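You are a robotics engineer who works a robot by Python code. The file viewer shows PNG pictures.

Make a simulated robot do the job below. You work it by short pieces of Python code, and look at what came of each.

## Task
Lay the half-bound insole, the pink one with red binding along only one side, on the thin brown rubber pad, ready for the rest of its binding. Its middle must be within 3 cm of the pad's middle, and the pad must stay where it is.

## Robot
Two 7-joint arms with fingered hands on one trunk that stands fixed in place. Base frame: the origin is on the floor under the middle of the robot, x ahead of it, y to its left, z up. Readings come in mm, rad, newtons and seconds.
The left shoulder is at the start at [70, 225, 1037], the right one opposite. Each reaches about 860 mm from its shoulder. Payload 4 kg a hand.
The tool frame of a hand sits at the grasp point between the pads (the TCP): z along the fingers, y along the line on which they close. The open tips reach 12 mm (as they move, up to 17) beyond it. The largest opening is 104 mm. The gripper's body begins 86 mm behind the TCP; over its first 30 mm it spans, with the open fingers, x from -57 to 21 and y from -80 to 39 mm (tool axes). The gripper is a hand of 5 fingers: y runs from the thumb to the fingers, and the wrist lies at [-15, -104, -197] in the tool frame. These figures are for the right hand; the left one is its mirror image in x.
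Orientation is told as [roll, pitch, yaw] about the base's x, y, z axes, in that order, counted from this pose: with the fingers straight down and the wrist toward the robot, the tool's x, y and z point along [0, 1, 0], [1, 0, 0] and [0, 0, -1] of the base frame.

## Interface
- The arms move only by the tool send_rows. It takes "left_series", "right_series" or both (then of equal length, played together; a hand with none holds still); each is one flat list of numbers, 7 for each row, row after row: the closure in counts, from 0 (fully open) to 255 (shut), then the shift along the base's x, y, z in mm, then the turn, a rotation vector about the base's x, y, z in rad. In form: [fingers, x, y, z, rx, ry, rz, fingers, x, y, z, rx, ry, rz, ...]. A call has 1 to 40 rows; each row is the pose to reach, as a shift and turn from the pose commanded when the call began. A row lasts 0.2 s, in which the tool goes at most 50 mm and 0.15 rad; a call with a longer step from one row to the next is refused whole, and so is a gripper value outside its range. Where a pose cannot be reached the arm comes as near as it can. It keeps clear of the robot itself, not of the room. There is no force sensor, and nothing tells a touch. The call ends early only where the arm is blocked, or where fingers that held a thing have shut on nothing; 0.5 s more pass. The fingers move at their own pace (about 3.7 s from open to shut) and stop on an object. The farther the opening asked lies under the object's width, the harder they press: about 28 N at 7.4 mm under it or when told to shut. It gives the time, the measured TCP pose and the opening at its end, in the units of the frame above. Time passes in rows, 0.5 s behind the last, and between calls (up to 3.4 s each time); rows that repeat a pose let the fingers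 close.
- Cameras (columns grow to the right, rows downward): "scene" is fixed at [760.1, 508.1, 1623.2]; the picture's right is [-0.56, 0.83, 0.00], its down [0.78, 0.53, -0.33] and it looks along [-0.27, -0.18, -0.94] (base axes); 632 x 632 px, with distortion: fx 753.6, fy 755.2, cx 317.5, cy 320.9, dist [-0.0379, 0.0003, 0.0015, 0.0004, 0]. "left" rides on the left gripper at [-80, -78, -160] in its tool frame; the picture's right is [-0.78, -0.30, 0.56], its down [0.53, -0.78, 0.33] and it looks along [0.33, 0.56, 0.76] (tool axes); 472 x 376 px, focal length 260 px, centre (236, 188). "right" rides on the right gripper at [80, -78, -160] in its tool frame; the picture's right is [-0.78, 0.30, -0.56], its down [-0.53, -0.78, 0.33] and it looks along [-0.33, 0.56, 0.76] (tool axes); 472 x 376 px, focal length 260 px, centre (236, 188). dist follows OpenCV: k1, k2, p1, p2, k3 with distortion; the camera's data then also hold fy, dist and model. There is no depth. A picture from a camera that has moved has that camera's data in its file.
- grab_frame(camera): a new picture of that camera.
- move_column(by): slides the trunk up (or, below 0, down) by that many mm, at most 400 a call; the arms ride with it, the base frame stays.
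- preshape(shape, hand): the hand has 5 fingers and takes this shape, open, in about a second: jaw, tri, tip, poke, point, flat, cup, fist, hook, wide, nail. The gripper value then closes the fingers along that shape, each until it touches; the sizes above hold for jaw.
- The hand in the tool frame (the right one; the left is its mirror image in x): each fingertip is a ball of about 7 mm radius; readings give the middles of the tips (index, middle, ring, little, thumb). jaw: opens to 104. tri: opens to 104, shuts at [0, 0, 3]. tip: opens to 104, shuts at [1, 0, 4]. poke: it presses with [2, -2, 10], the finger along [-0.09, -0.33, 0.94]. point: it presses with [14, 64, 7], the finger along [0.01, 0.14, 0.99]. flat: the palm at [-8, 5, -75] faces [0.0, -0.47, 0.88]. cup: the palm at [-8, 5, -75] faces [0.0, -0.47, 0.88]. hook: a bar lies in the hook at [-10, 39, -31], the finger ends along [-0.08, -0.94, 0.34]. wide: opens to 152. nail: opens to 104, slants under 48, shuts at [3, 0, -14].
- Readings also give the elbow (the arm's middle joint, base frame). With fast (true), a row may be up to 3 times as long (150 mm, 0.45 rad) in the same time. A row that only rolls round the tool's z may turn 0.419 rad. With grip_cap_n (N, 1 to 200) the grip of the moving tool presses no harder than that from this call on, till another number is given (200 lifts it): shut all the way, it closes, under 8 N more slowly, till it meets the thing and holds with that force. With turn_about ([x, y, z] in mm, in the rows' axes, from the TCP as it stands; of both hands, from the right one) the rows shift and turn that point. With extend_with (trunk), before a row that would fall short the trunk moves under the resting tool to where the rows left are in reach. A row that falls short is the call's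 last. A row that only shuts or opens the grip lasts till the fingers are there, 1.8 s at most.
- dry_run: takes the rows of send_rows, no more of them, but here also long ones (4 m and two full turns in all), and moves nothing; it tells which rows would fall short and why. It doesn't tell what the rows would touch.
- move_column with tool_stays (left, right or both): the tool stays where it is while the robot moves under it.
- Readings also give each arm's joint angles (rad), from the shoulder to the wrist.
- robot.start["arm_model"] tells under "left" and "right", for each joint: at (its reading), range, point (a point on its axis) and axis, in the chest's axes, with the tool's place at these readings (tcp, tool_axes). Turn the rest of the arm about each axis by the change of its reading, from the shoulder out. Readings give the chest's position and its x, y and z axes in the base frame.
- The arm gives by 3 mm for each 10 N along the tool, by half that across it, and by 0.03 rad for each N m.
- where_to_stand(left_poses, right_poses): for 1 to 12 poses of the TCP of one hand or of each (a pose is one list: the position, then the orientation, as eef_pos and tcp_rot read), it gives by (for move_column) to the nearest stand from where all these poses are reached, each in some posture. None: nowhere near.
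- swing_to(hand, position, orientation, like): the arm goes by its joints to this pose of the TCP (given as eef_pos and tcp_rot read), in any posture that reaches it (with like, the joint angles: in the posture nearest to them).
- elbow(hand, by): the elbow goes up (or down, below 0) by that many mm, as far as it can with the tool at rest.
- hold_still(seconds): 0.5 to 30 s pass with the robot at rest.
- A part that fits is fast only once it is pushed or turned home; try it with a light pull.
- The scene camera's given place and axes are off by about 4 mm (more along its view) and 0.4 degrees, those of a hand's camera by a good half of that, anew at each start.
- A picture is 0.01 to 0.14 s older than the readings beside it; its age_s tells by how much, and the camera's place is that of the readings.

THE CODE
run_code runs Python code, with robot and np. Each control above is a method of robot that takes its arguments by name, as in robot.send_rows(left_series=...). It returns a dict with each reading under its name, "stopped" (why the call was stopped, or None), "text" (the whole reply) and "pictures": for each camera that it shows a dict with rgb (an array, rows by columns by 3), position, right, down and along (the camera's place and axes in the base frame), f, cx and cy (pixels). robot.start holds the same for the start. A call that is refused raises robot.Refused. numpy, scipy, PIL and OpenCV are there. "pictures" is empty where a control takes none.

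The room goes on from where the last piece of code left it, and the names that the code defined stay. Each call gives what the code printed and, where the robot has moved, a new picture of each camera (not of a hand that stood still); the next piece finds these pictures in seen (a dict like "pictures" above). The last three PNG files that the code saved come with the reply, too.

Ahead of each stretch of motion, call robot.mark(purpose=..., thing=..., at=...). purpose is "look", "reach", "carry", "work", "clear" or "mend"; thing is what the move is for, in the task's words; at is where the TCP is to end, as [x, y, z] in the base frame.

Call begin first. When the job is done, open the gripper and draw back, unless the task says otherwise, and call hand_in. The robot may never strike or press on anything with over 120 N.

Request:
begin()

```text
The code runs in /workdir/runs/start0.
time: 0.0
left_eef_pos: [396.1, 489.7, 929.6]
left_tcp_rot: [-0.001, 0.0, 0.0]
left_opening: 103.7
left_shape: jaw
left_fingertips: [[-6.4, 58.3, 2.9], [11.4, 59.3, 4.1], [28.4, 60.2, -0.6], [43.4, 56.4, -18.7], [0.2, -59.4, 2.1]]
left_joint angles: [-0.403, 1.229, 0.984, 2.047, 1.381, -1.569, 0.183]
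left_elbow: [42.4, 541.4, 946.5]
right_eef_pos: [478.0, 50.8, 947.2]
right_tcp_rot: [0.0, -0.002, 0.001]
right_opening: 103.8
right_shape: jaw
right_fingertips: [[5.5, 58.3, 2.8], [-11.1, 58.3, 4.2], [-27.2, 59.1, 0.7], [-43.9, 56.6, -18.7], [0.2, -59.0, 2.5]]
right_joint angles: [1.847, 0.211, -1.504, 1.862, -1.922, 1.66, -1.517]
right_elbow: [382.0, -273.9, 1127.1]
trunk travel left (down, up): [-532.0, 408.0]
chest position: [-0.7, 0.4, 1035.3]
chest axes: [[1.0, 0.0004, -0.0001], [-0.0004, 1.0, -0.0002], [0.0001, 0.0002, 1.0]]
at 0 s; pictures: scene, right, left
```

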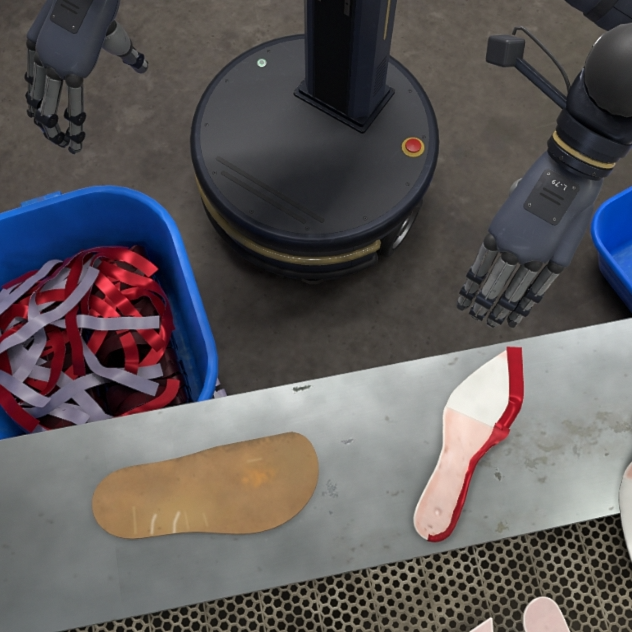

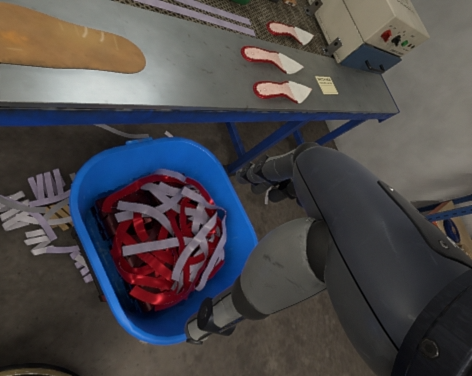

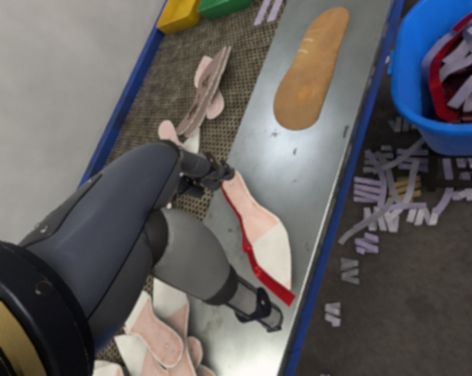

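```python
import numpy as np, cv2
from PIL import Image
print(robot.start.keys())
for k,v in robot.start['pictures'].items():
    print(k, {a:(b if a!='rgb' else b.shape) for a,b in v.items()})
print(robot.start['arm_model'])
print(robot.start['text'])
P0=robot.start['pictures']
for k in P0:
    im=Image.fromarray(np.asarray(P0[k]['rgb']).astype(np.uint8))
    im.resize((im.width*2,im.height*2),Image.LANCZOS).save(f's0_{k}.png')
```

```text
dict_keys(['stopped', 'text', 'time', 'left_eef_pos', 'left_tcp_rot', 'left_opening', 'left_shape', 'left_fingertips', 'left_joint angles', 'left_elbow', 'right_eef_pos', 'right_tcp_rot', 'right_opening', 'right_shape', 'right_fingertips', 'right_joint angles', 'right_elbow', 'trunk travel left (down, up)', 'chest position', 'chest axes', 'pictures', 'arm_model'])
scene {'position': array([ 760.1,  508.1, 1623.2]), 'right': array([-0.5602,  0.8283,  0.    ]), 'down': array([ 0.7822,  0.529 , -0.3292]), 'along': array([-0.2727, -0.1844, -0.9442]), 'f': 753.6, 'cx': 317.5, 'cy': 320.9, 'fy': 755.2, 'dist': array([-0.0379,  0.0003,  0.0015,  0.0004,  0.    ]), 'model': 'radial', 'age_s': 0.111, 'rgb': (632, 632, 3)}
right {'position': array([ 398. ,  133.2, 1105.5]), 'right': array([ 0.2962, -0.7758,  0.5571]), 'down': array([-0.7762, -0.5354, -0.333 ]), 'along': array([ 0.5566, -0.3338, -0.7607]), 'f': 260.5, 'cx': 236.0, 'cy': 188.0, 'age_s': 0.123, 'rgb': (376, 472, 3)}
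left {'position': array([ 318. ,  408.8, 1089.6]), 'right': array([-0.2951, -0.7763, -0.5571]), 'down': array([-0.7767,  0.5345, -0.3333]), 'along': array([ 0.5565,  0.3343, -0.7606]), 'f': 260.5, 'cx': 236.0, 'cy': 188.0, 'age_s': 0.114, 'rgb': (376, 472, 3)}
{'left': {'at': [-0.40282, 1.22854, 0.98489, 2.0471, 1.38073, -1.56957, 0.18396], 'range': [[-1.15192, 2.96706], [-0.40143, 2.56563], [-2.56563, 2.56563], [0.03491, 2.51327], [-2.86234, 2.86234], [-2.00713, 2.00713], [-3.00197, 3.00197]], 'point': [[69.9, 154.8, 0.1], [69.9, 224.8, 0.1], [56.8, 318.0, -30.4], [42.8, 541.2, -91.6], [125.9, 542.4, -33.8], [291.5, 503.7, 90.7], [324.6, 503.7, 46.8]], 'axis': [[0.0, -1.0, -0.0002], [0.92, 0.0001, -0.3919], [0.1315, -0.9421, 0.3086], [0.5624, -0.1854, -0.8058], [-0.7858, 0.1834, -0.5907], [-0.1465, -0.983, -0.1105], [-0.6019, 0.0, 0.7985]], 'slides': [False, False, False, False, False, False, False], 'tcp': [396.0, 488.7, -106.6], 'tool_axes': [[0.0004, 1.0, 0.0004], [1.0, -0.0004, 0.0002], [0.0002, 0.0004, -1.0]]}, 'right': {'at': [1.84691, 0.21031, -1.50412, 1.86262, -1.92108, 1.65998, -1.51687], 'range': [[-1.15192, 2.96706], [-0.40143, 2.56563], [-2.56563, 2.56563], [0.03491, 2.51327], [-2.86234, 2.86234], [-2.00713, 2.00713], [-3.00197, 3.00197]], 'point': [[69.9, -155.2, 0.0], [69.9, -225.2, 0.0], [163.0, -245.9, 26.4], [384.0, -274.6, 90.5], [393.5, -174.3, 100.2], [373.3, 35.3, 108.4], [406.4, 35.3, 64.5]], 'axis': [[0.0, -1.0, -0.0002], [0.2727, 0.0002, -0.9621], [0.9409, -0.2088, 0.2667], [-0.2855, -0.0654, 0.9561], [-0.0961, 0.9946, 0.0393], [-0.7976, -0.0534, -0.6008], [0.6016, 0.0002, -0.7988]], 'slides': [False, False, False, False, False, False, False], 'tcp': [477.7, 50.4, -88.8], 'tool_axes': [[0.0003, 1.0, 0.0005], [1.0, -0.0003, -0.0002], [-0.0002, 0.0005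, -1.0]]}}
time: 0.0
left_eef_pos: [396.1, 489.7, 929.6]
left_tcp_rot: [-0.001, 0.0, 0.0]
left_opening: 103.7
left_shape: jaw
left_fingertips: [[-6.4, 58.3, 2.9], [11.4, 59.3, 4.1], [28.4, 60.2, -0.6], [43.4, 56.4, -18.7], [0.2, -59.4, 2.1]]
left_joint angles: [-0.403, 1.229, 0.984, 2.047, 1.381, -1.569, 0.183]
left_elbow: [42.4, 541.4, 946.5]
right_eef_pos: [478.0, 50.8, 947.2]
right_tcp_rot: [0.0, -0.002, 0.001]
right_opening: 103.8
right_shape: jaw
right_fingertips: [[5.5, 58.3, 2.8], [-11.1, 58.3, 4.2], [-27.2, 59.1, 0.7], [-43.9, 56.6, -18.7], [0.2, -59.0, 2.5]]
right_joint angles: [1.847, 0.211, -1.504, 1.862, -1.922, 1.66, -1.517]
right_elbow: [382.0, -273.9, 1127.1]
trunk travel left (down, up): [-532.0, 408.0]
chest position: [-0.7, 0.4, 1035.3]
chest axes: [[1.0, 0.0004, -0.0001], [-0.0004, 1.0, -0.0002], [0.0001, 0.0002, 1.0]]
at 0 s; pictures: s0_scene.png, s0_right.png, s0_left.png
```

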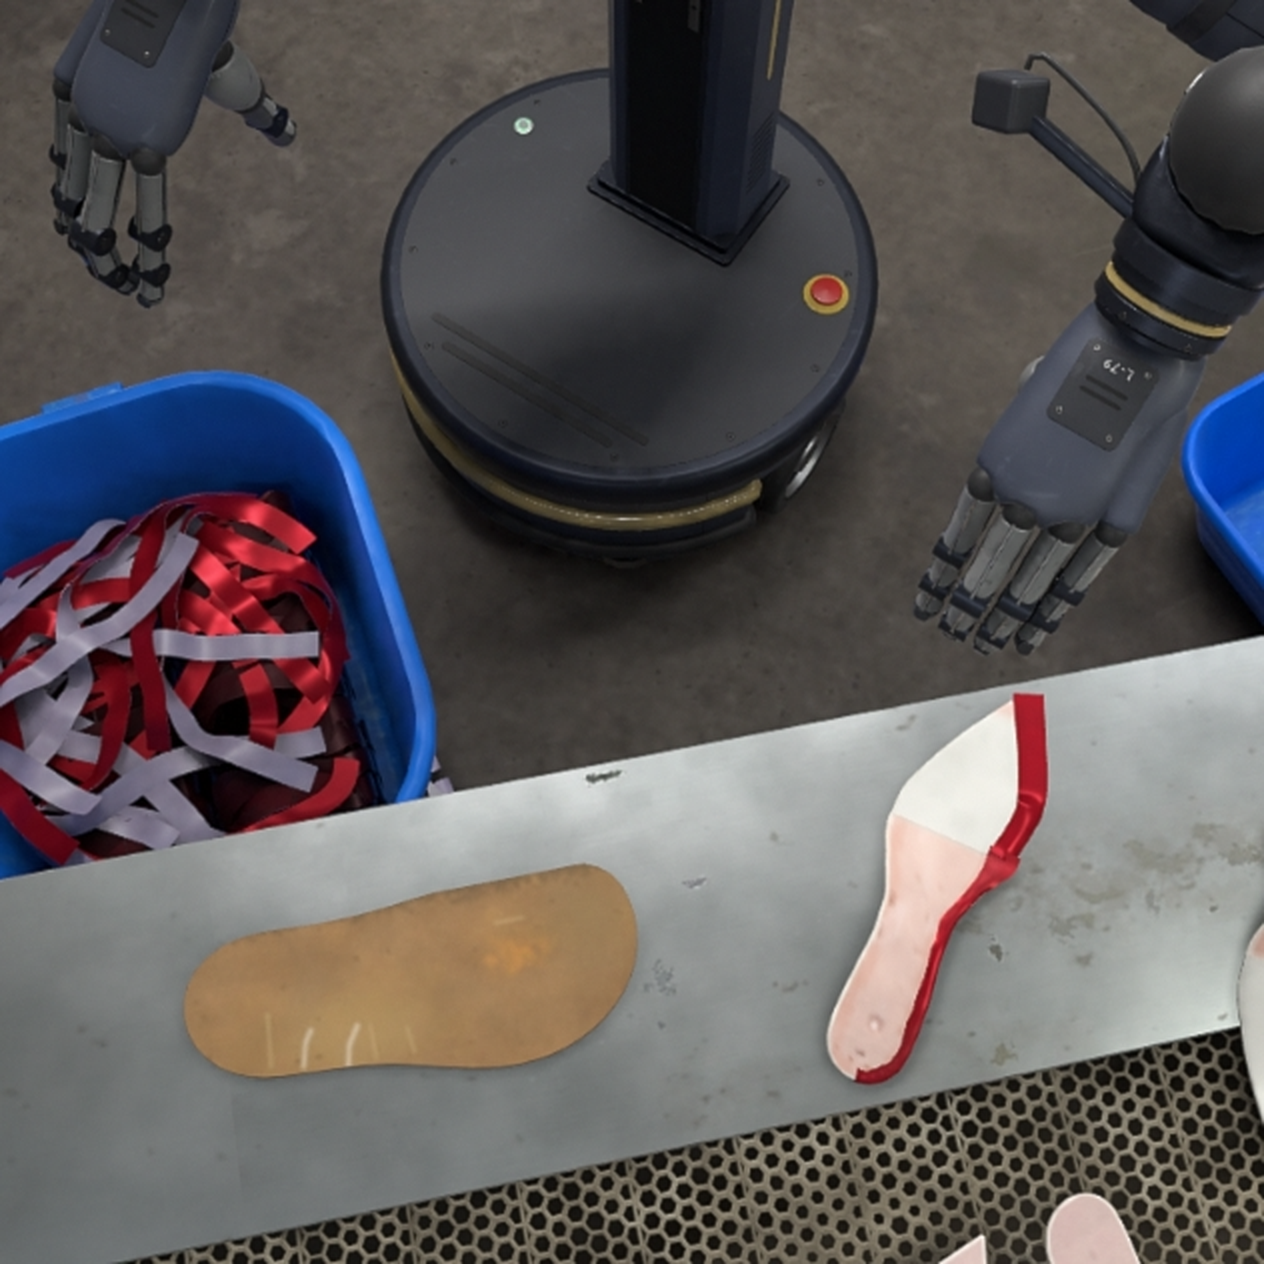

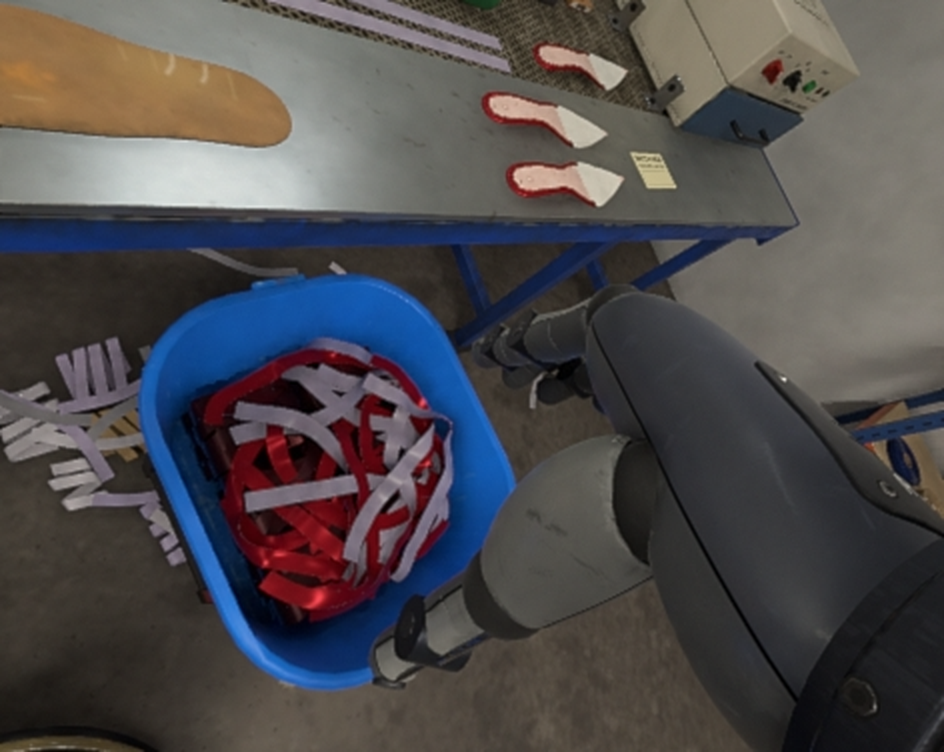

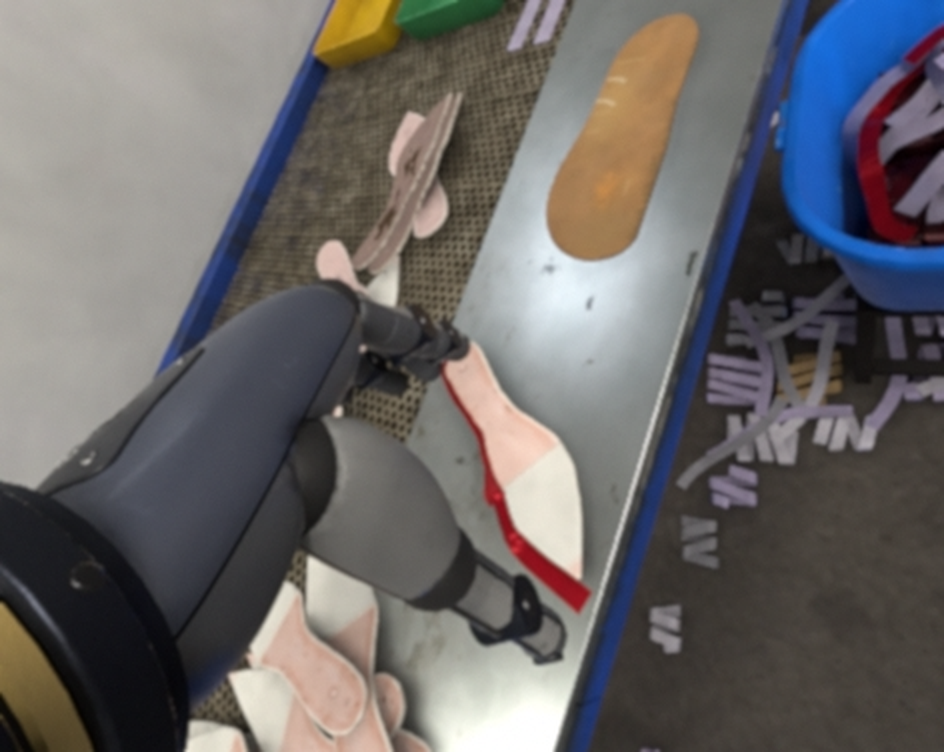

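```python
def ray(c,u,v):
    fx=c['f'];fy=c.get('fy',fx)
    if 'dist' in c and c['dist'] is not None:
        K=np.array([[fx,0,c['cx']],[0,fy,c['cy']],[0,0,1]])
        x,y=cv2.undistortPoints(np.array([[[u,v]]],float),K,np.array(c['dist'],float))[0,0]
    else:
        x=(u-c['cx'])/fx;y=(v-c['cy'])/fy
    d=np.array(c['right'])*x+np.array(c['down'])*y+np.array(c['along'])
    return np.array(c['position'],float),d/np.linalg.norm(d)
def proj(c,P):
    P=np.atleast_2d(P).astype(float)-np.array(c['position'])
    Q=np.stack([P@c['right'],P@c['down'],P@c['along']],1)
    fx=c['f'];fy=c.get('fy',fx)
    K=np.array([[fx,0,c['cx']],[0,fy,c['cy']],[0,0,1]])
    d=np.array(c['dist'],float) if 'dist' in c else np.zeros(5)
    return cv2.projectPoints(Q,np.zeros(3),np.zeros(3),K,d)[0][:,0]
def onz(c,u,v,z):
    o,d=ray(c,u,v);return o+d*(z-o[2])/d[2]
def tri(*obs):
    A=np.zeros((3,3));b=np.zeros(3);R=[]
    for c,u,v in obs:
        o,d=ray(c,u,v);M=np.eye(3)-np.outer(d,d);A+=M;b+=M@o;R.append((M,o))
    p=np.linalg.solve(A,b)
    return p,[round(float(np.linalg.norm(M@(p-o))),1) for M,o in R]
def crop(c,box,s,name):
    im=Image.fromarray(np.asarray(c['rgb']).astype(np.uint8)).crop(box)
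    im.resize((im.width*s,im.height*s),Image.BICUBIC).save(name)
crop(P0['scene'],(390,330,560,560),5,'a.png')
crop(P0['left'],(200,150,330,320),7,'b.png')
crop(P0['right'],(220,10,350,120),8,'c.png')
```

```text
at 0 s; pictures: a.png, b.png, c.png
```

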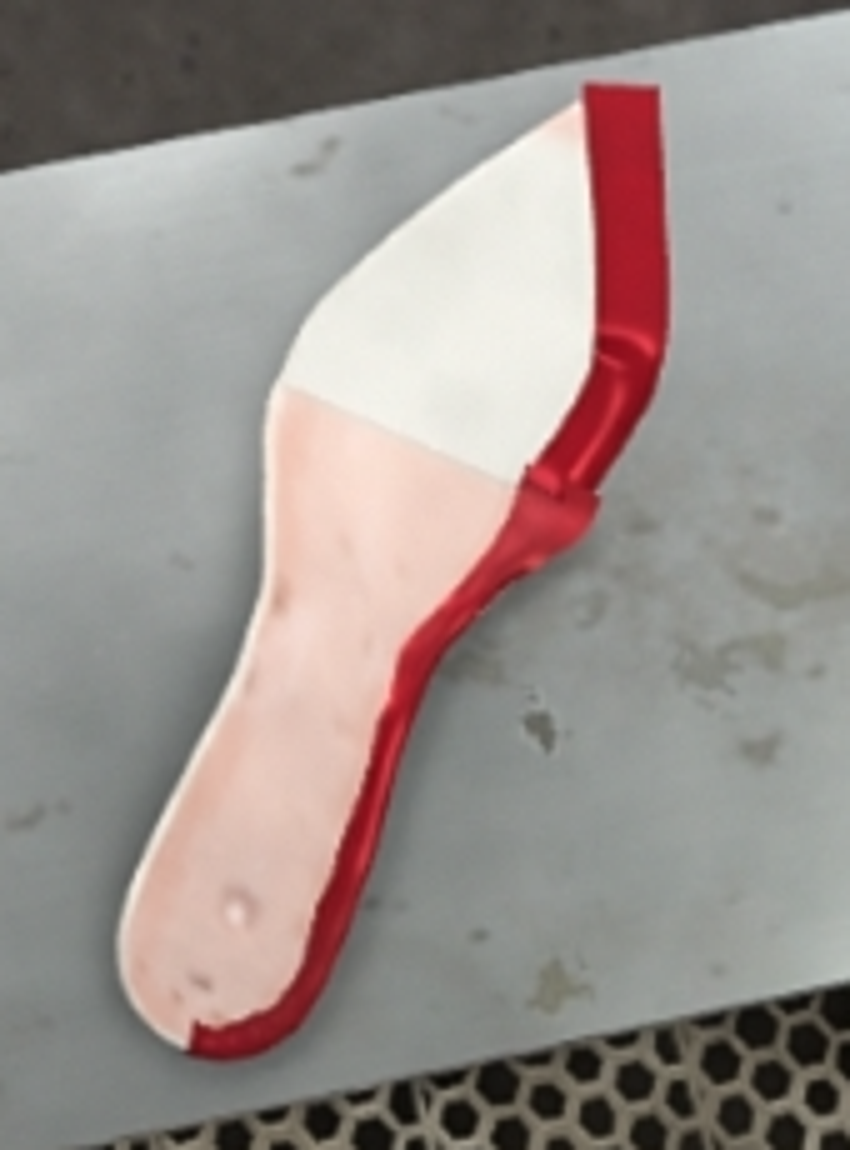

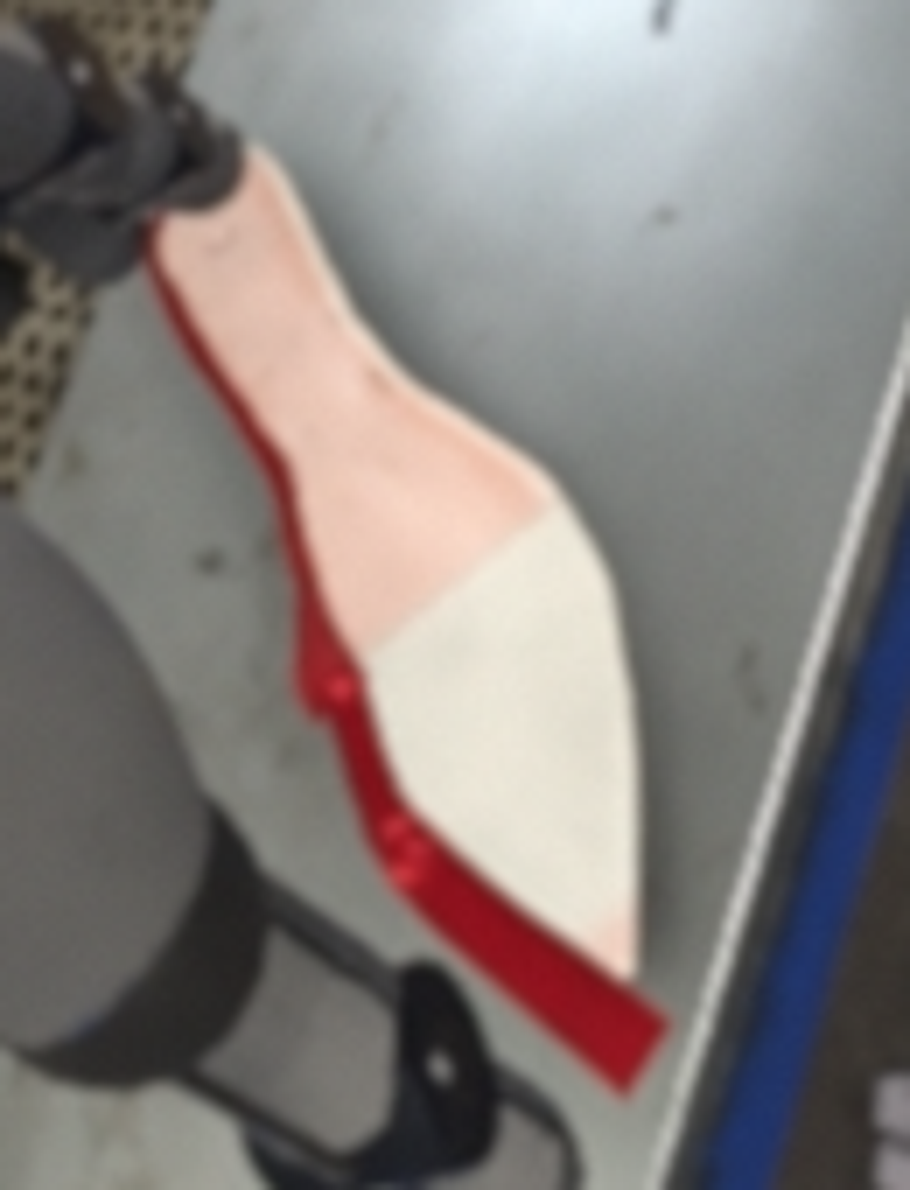

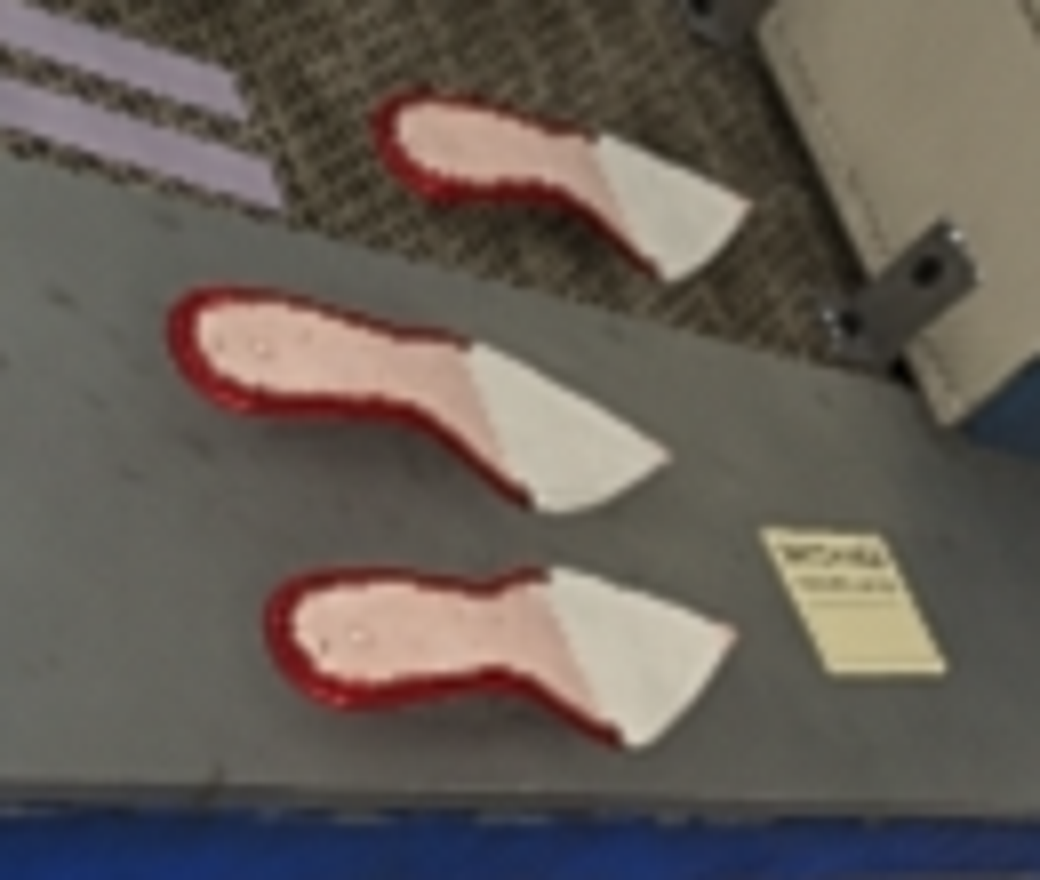

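```python
S,L,Rr=P0['scene'],P0['left'],P0['right']
sa=lambda X,Y:(S,390+X/5,330+Y/5)
lb=lambda X,Y:(L,200+X/7,150+Y/7)
s2=lambda X,Y:(S,X/2,Y/2)
l2=lambda X,Y:(L,X/2,Y/2)
r2=lambda X,Y:(Rr,X/2,Y/2)
pts={'tape in':(sa(585,84),lb(668,1022)),'tape out':(sa(659,87),lb(627,1100)),
'seam free':(sa(285,385),lb(548,510)),'seam red':(sa(515,487),lb(366,660)),
'spot':(sa(279,600),lb(376,380)),'dimple':(sa(238,905),lb(220,243)),
'stain1':(sa(540,730),lb(208,561)),'stain2':(sa(555,988),lb(70,460)),'stain3':(sa(315,158),lb(750,675)),
'stain4':(s2(774,837),lb(662,215)),'stain5':(s2(695,883),l2(590,303)),'stain6':(s2(603,777),l2(692,263)),
'orange':(s2(515,953),l2(606,188),r2(18,72)),'scr1':(s2(352,1045),l2(604,102),r2(170,66)),'scr2':(s2(306,1048),l2(616,80),r2(204,73)),
'tape bump':(sa(625,345),lb(400,850)),'tape bump2':(sa(598,497),lb(312,715))}
for k,o in pts.items():
    p,e=tri(*o);print(k,p.round(1),e)
```

```text
tape in [383.2 551.5 696.5] [2.6, 2.6]
tape out [372.9 567.4 695.6] [2.2, 2.2]
seam free [495.5 528.1 698.8] [2.9, 2.9]
seam red [485.6 587.9 698.5] [1.9, 1.9]
spot [545.2 553.2 709. ] [2.0, 2.0]
dimple [612.1 582.4 705.9] [1.8, 1.8]
stain1 [533.6 622.8 696.4] [1.8, 1.8]
stain2 [585.  655.6 697.4] [1.5, 1.5]
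stain3 [439.4 503.6 694.7] [2.2, 2.2]
stain4 [549.4 472.5 694. ] [1.7, 1.7]
stain5 [601.1 447.  692.6] [1.4, 1.4]
stain6 [577.4 360.8 690.8] [0.8, 0.8]
orange [694.5 381.8 699.7] [5.5, 2.5, 7.5]
scr1 [795.4 332.1 696.8] [3.6, 2.6, 5.6]
scr2 [812.2 310.6 697.1] [3.7, 1.5, 5.0]
tape bump [439.5 593.4 702.9] [3.0, 3.0]
tape bump2 [478.  605.1 703.3] [1.3, 1.3]
at 0 s; pictures: none, as the robot has not moved
```

```python
def ortho(c,z,x0,x1,y0,y1,s=2,grid=50):
    # picture: up = +x, left = +y
    xs=x1-(np.arange(int((x1-x0)*s))+.5)/s; ys=y1-(np.arange(int((y1-y0)*s))+.5)/s
    X,Y=np.meshgrid(xs,ys,indexing='ij')
    P=np.stack([X.ravel(),Y.ravel(),np.full(X.size,z)],1)-np.array(c['position'])
    a=P@c['along'];x=P@c['right']/a;y=P@c['down']/a
    if 'dist' in c:
        k1,k2,p1,p2,k3=c['dist'];r=x*x+y*y;f=1+k1*r+k2*r*r
        x,y=x*f+2*p1*x*y+p2*(r+2*x*x),y*f+p1*(r+2*y*y)+2*p2*x*y
    u=x*c['f']+c['cx']-.5;v=y*c.get('fy',c['f'])+c['cy']-.5
    u[a<0]=-10
    im=cv2.remap(np.asarray(c['rgb']).astype(np.uint8),u.reshape(X.shape).astype(np.float32),v.reshape(X.shape).astype(np.float32),cv2.INTER_CUBIC)
    if grid:
        for x in range(int(np.ceil(x0/grid)*grid),int(x1),grid):
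            r=int((x1-x)*s);cv2.line(im,(0,r),(im.shape[1],r),(0,255,0),1);cv2.putText(im,str(x),(2,r-2),0,.45,(255,255,0),1)
        for y in range(int(np.ceil(y0/grid)*grid),int(y1),grid):
            r=int((y1-y)*s);cv2.line(im,(r,0),(r,im.shape[0]),(0,255,0),1);cv2.putText(im,str(y),(r+2,12),0,.45,(255,255,0),1)
    return im
Image.fromarray(ortho(S,696,300,950,150,800,1.6)).save('a.png')
Image.fromarray(ortho(L,696,300,950,150,800,1.6)).save('b.png')
# pad outline from scene
rgb=np.asarray(S['rgb']).astype(int)
m=((rgb[...,0]-rgb[...,2])>35).astype(np.uint8)
n,lab,st,ce=cv2.connectedComponentsWithStats(m)
pm=(lab==lab[490,210]).astype(np.uint8)
cs=max(cv2.findContours(pm,cv2.RETR_EXTERNAL,cv2.CHAIN_APPROX_NONE)[0],key=len)[:,0]
pad=np.array([onz(S,u+.5,v+.5,697)[:2] for u,v in cs],np.float32)
M=cv2.moments(pad);print('pad centroid',M['m10']/M['m00'],M['m01']/M['m00'],'axis',np.degrees(.5*np.arctan2(2*M['mu11'],M['mu20']-M['mu02'])),cv2.minAreaRect(pad))
```

```text
pad centroid 742.5822667606085 342.10999262266824 axis -45.93761543273907 ((750.6973876953125, 341.38818359375), (110.1153793334961, 277.5871276855469), 45.27925109863281)
at 0 s; pictures: a.png, b.png
```

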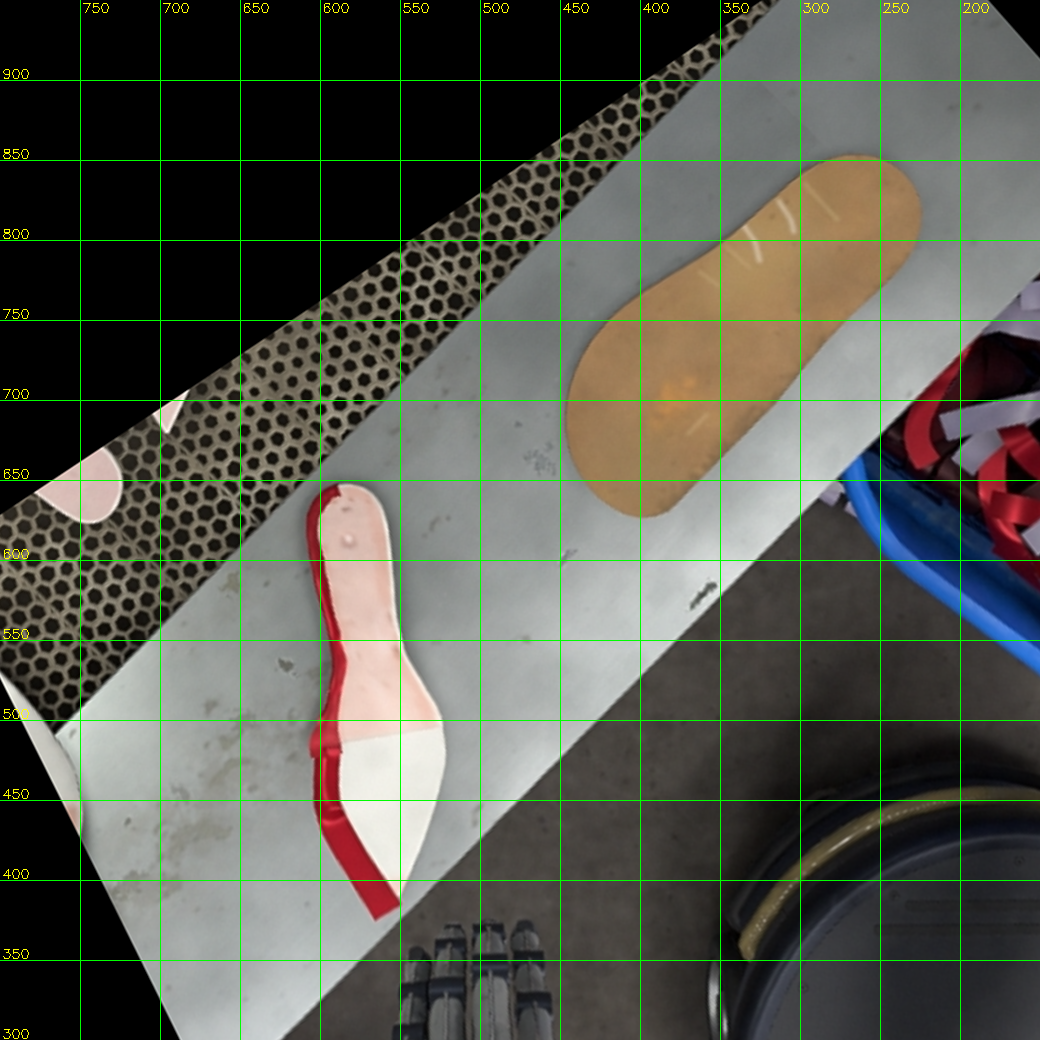

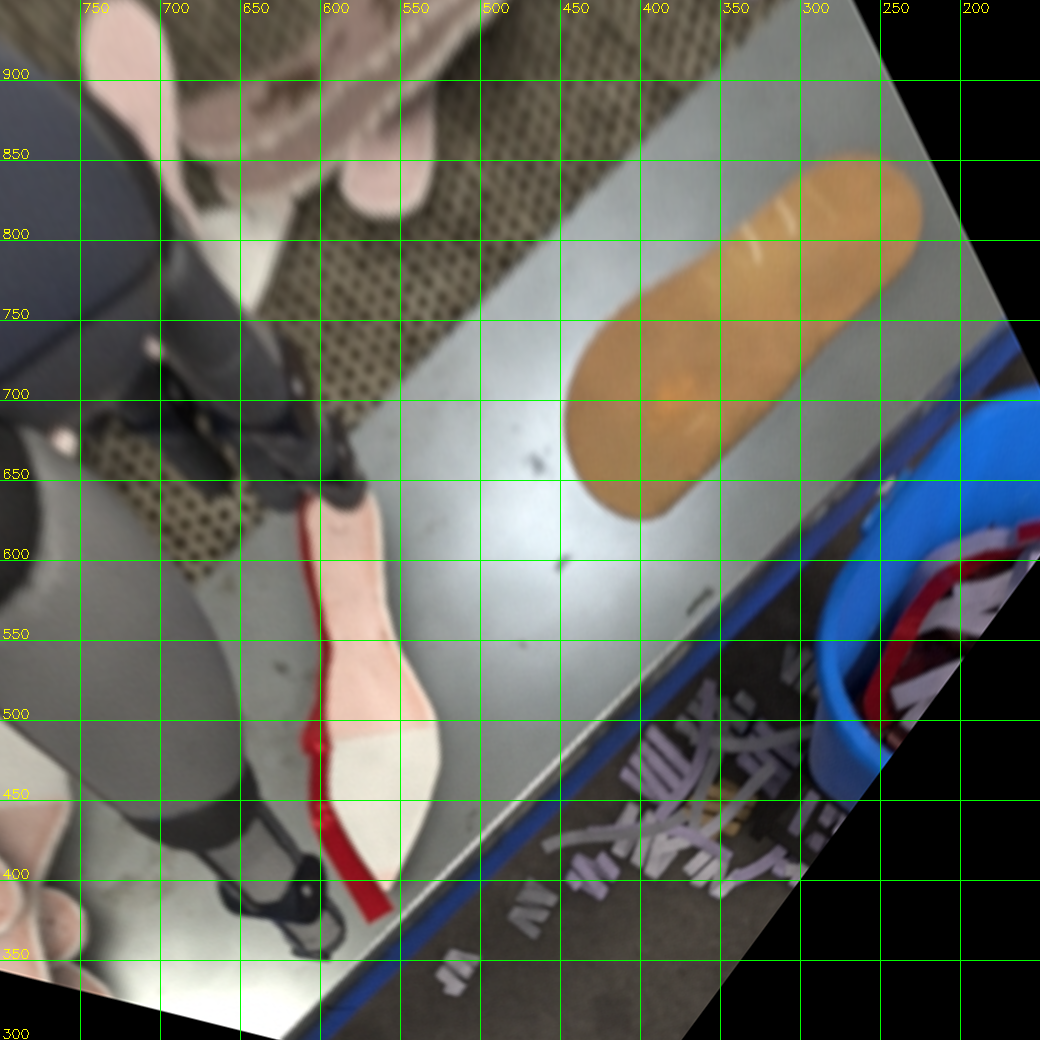

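```python
from scipy.spatial.transform import Rotation as Rot
g=[555,571,714,0,0,np.radians(98)]
pl=[774,313,717,0,0,np.radians(45)]
hov=[555,571,790,0,0,np.radians(98)]
plh=[774,313,760,0,0,np.radians(45)]
for ps in ([g,hov],[pl,plh],[g,hov,pl,plh]):
    print(robot.where_to_stand(left_poses=ps)['text'])
p0=np.array(robot.start['left_eef_pos'])
rows=[]
for q in (hov,g,hov,plh,pl):
    rows+=[80,*(np.array(q[:3])-p0),0,0,q[5]]
print(robot.dry_run(left_series=[float(x) for x in rows])['text'])
```

```text
by: -100.0
by: None
by: None
every row is in reach
left fingertips at the last pose, as now bent (base frame): [[819.0, 349.0, 714.0], [808.0, 362.0, 713.0], [797.0, 374.0, 717.0], [784.0, 383.0, 736.0], [732.0, 271.0, 715.0]]
at 0 s; pictures: scene
```

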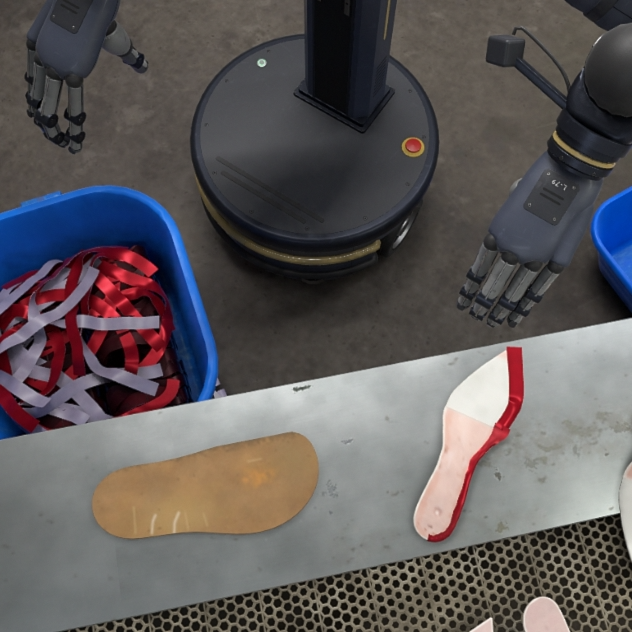

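```python
am=robot.start['arm_model']['left']
def fk(q):
    T=np.eye(4);pts=[]
    for i in range(7):
        a=np.array(am['axis'][i]);a=a/np.linalg.norm(a);p=np.array(am['point'][i])
        pts.append((T@np.r_[p,1])[:3])
        Rm=Rot.from_rotvec(a*(q[i]-am['at'][i])).as_matrix()
        A=np.eye(4);A[:3,:3]=Rm;A[:3,3]=p-Rm@p;T=T@A
    return (T@np.r_[am['tcp'],1])[:3],T[:3,:3],np.array(pts)
for e in (0.035,.1,.2,.3,.4,.5,.6,.8,1.0):
    q=np.array(am['at']);q[3]=e
    _,_,pp=fk(q);print(e,np.linalg.norm(pp[5]-pp[1]).round(1))
R0=np.array([[0,1,0],[1,0,0],[0,0,-1.]]).T
def wrist(p,rpy): return np.array(p)+Rot.from_euler('xyz',rpy).as_matrix()@R0@np.array([15,-104.5,-197])
for q in (g,hov,pl,plh):
    w=wrist(q[:3],q[3:]);print(w.round(),[np.linalg.norm(w-[70,225,1036+d]).round() for d in (0,-50,-100,-130)])
for x,y,yaw in ((774,313,45),(765,322,45),(760,320,45),(750,320,45),(765,322,40),(740,320,45)):
    print(x,y,yaw,robot.where_to_stand(left_poses=[[x,y,717,0,0,float(np.radians(yaw))]])['text'])
```

```text
0.035 640.5
0.1 641.1
0.2 640.7
0.3 638.7
0.4 635.1
0.5 629.9
0.6 623.2
0.8 605.0
1.0 580.9
[555. 465. 911.] [np.float64(555.0), np.float64(546.0), np.float64(542.0), np.float64(541.0)]
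[555. 465. 987.] [np.float64(543.0), np.float64(541.0), np.float64(543.0), np.float64(547.0)]
[690. 250. 914.] [np.float64(632.0), np.float64(624.0), np.float64(620.0), np.float64(620.0)]
[690. 250. 957.] [np.float64(625.0), np.float64(621.0), np.float64(620.0), np.float64(622.0)]
774 313 45 by: None
765 322 45 by: None
760 320 45 by: -100.0
750 320 45 by: -100.0
765 322 40 by: -100.0
740 320 45 by: -100.0
at 0 s; pictures: scene
```

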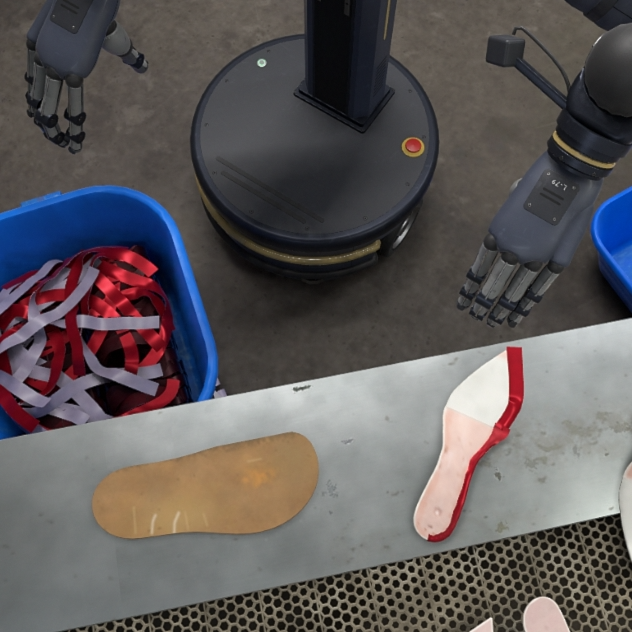

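```python
def ease(t): return t*t*(3-2*t)
robot.mark(purpose="reach",thing="half-bound insole",at=[562,572,775])
r=robot.preshape(shape="tri",hand="left")
print(r['left_fingertips'],r['left_eef_pos'])
cur=np.array([396.1,489.7,929.6]);cyaw=0.
tgt=np.array([562,572,775.]);tyaw=np.radians(100)
N=19;rows=[]
for i in range(1,N+1):
    s=ease(i/N)
    d=(tgt-cur)*np.array([s,s,s**1.4])
    rows+=[round(90*s),*d,0,0,tyaw*s]
rows=[float(x) for x in rows]
dr=robot.dry_run(left_series=rows);print(dr['text'])
if 'every row is in reach' in dr['text']:
    r=robot.send_rows(left_series=rows);print(r['text'])
    cur=tgt;cyaw=tyaw
```

```text
[[-8.0, 57.5, 3.0], [8.7, 59.6, 3.4], [24.9, -8.0, -50.2], [36.7, -8.8, -55.0], [0.2, -59.4, 2.1]] [396.4, 489.5, 929.7]
every row is in reach
left fingertips at the last pose, as now bent (base frame): [[560.0, 630.0, 772.0], [543.0, 628.0, 771.0], [539.0, 559.0, 825.0], [528.0, 556.0, 831.0], [572.0, 513.0, 773.0]]
time: 5.2
left_eef_pos: [562.6, 571.5, 775.5]
left_tcp_rot: [0.002, -0.001, 1.742]
left_opening: 69.3
left_shape: tri
left_fingertips: [[-9.2, 41.3, 4.4], [8.9, 40.7, 4.1], [24.8, -6.8, -54.6], [37.5, -8.4, -62.4], [0.4, -41.9, 3.0]]
left_joint angles: [-1.168, 2.309, 0.553, 1.175, 1.503, -1.3, 2.046]
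left_elbow: [288.4, 464.9, 1112.0]
right_eef_pos: [478.0, 50.8, 947.0]
right_tcp_rot: [0.0, -0.002, 0.001]
right_opening: 103.8
right_shape: jaw
right_fingertips: [[5.5, 58.3, 2.8], [-11.1, 58.3, 4.2], [-27.2, 59.1, 0.7], [-43.9, 56.6, -18.7], [0.2, -59.0, 2.5]]
right_joint angles: [1.845, 0.209, -1.506, 1.862, -1.923, 1.658, -1.517]
right_elbow: [382.0, -273.9, 1127.1]
left joints allow a turn about the tool's z of: [1.396, -0.175]
trunk travel left (down, up): [-532.0, 408.0]
chest position: [-0.0, -0.4, 1037.9]
chest axes: [[1.0, 0.0, -0.0001], [0.0, 1.0, -0.0002], [0.0001, 0.0002, 1.0]]
at 5 s; pictures: scene, left
```

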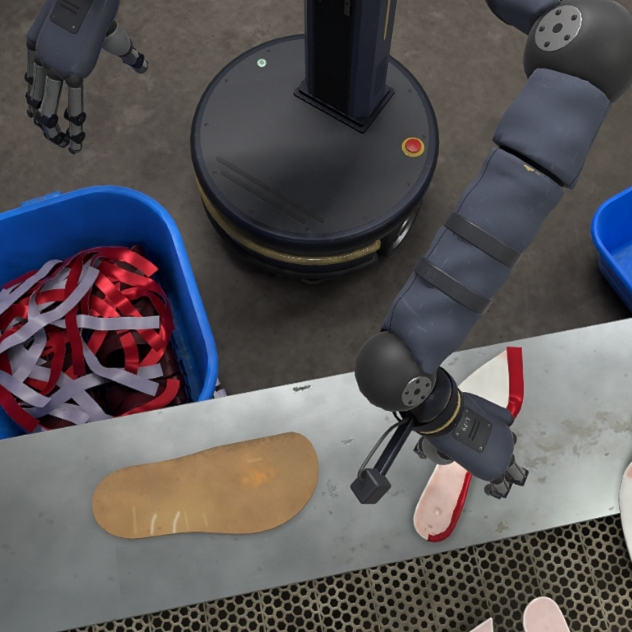

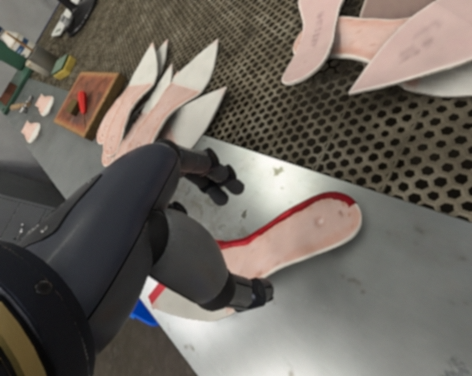

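```python
L1=seen['left'];S1=seen['scene']
print({a:b for a,b in L1.items() if a!='rgb'})
# average a few frames to cut grain (no motion)
fr=[np.asarray(robot.grab_frame(camera='left')['pictures']['left']['rgb']).astype(float) for _ in range(5)]
L1=dict(L1);L1['rgb']=np.mean(fr,0)
crop(L1,(140,130,400,340),5,'a.png')
crop(L1,(0,0,472,376),3,'b.png')
Image.fromarray(np.hstack([ortho(c,696,380,720,430,690,2) for c in (S,L,L1)])).save('c.png')
```

```text
{'position': array([656.2, 508.4, 935.5]), 'right': array([ 0.8151, -0.158 , -0.5573]), 'down': array([-0.3932, -0.8575, -0.3319]), 'along': array([-0.4255,  0.4896, -0.761 ]), 'f': 260.5, 'cx': 236.0, 'cy': 188.0, 'age_s': 0.131}
at 5 s; pictures: a.png, b.png, c.png
```

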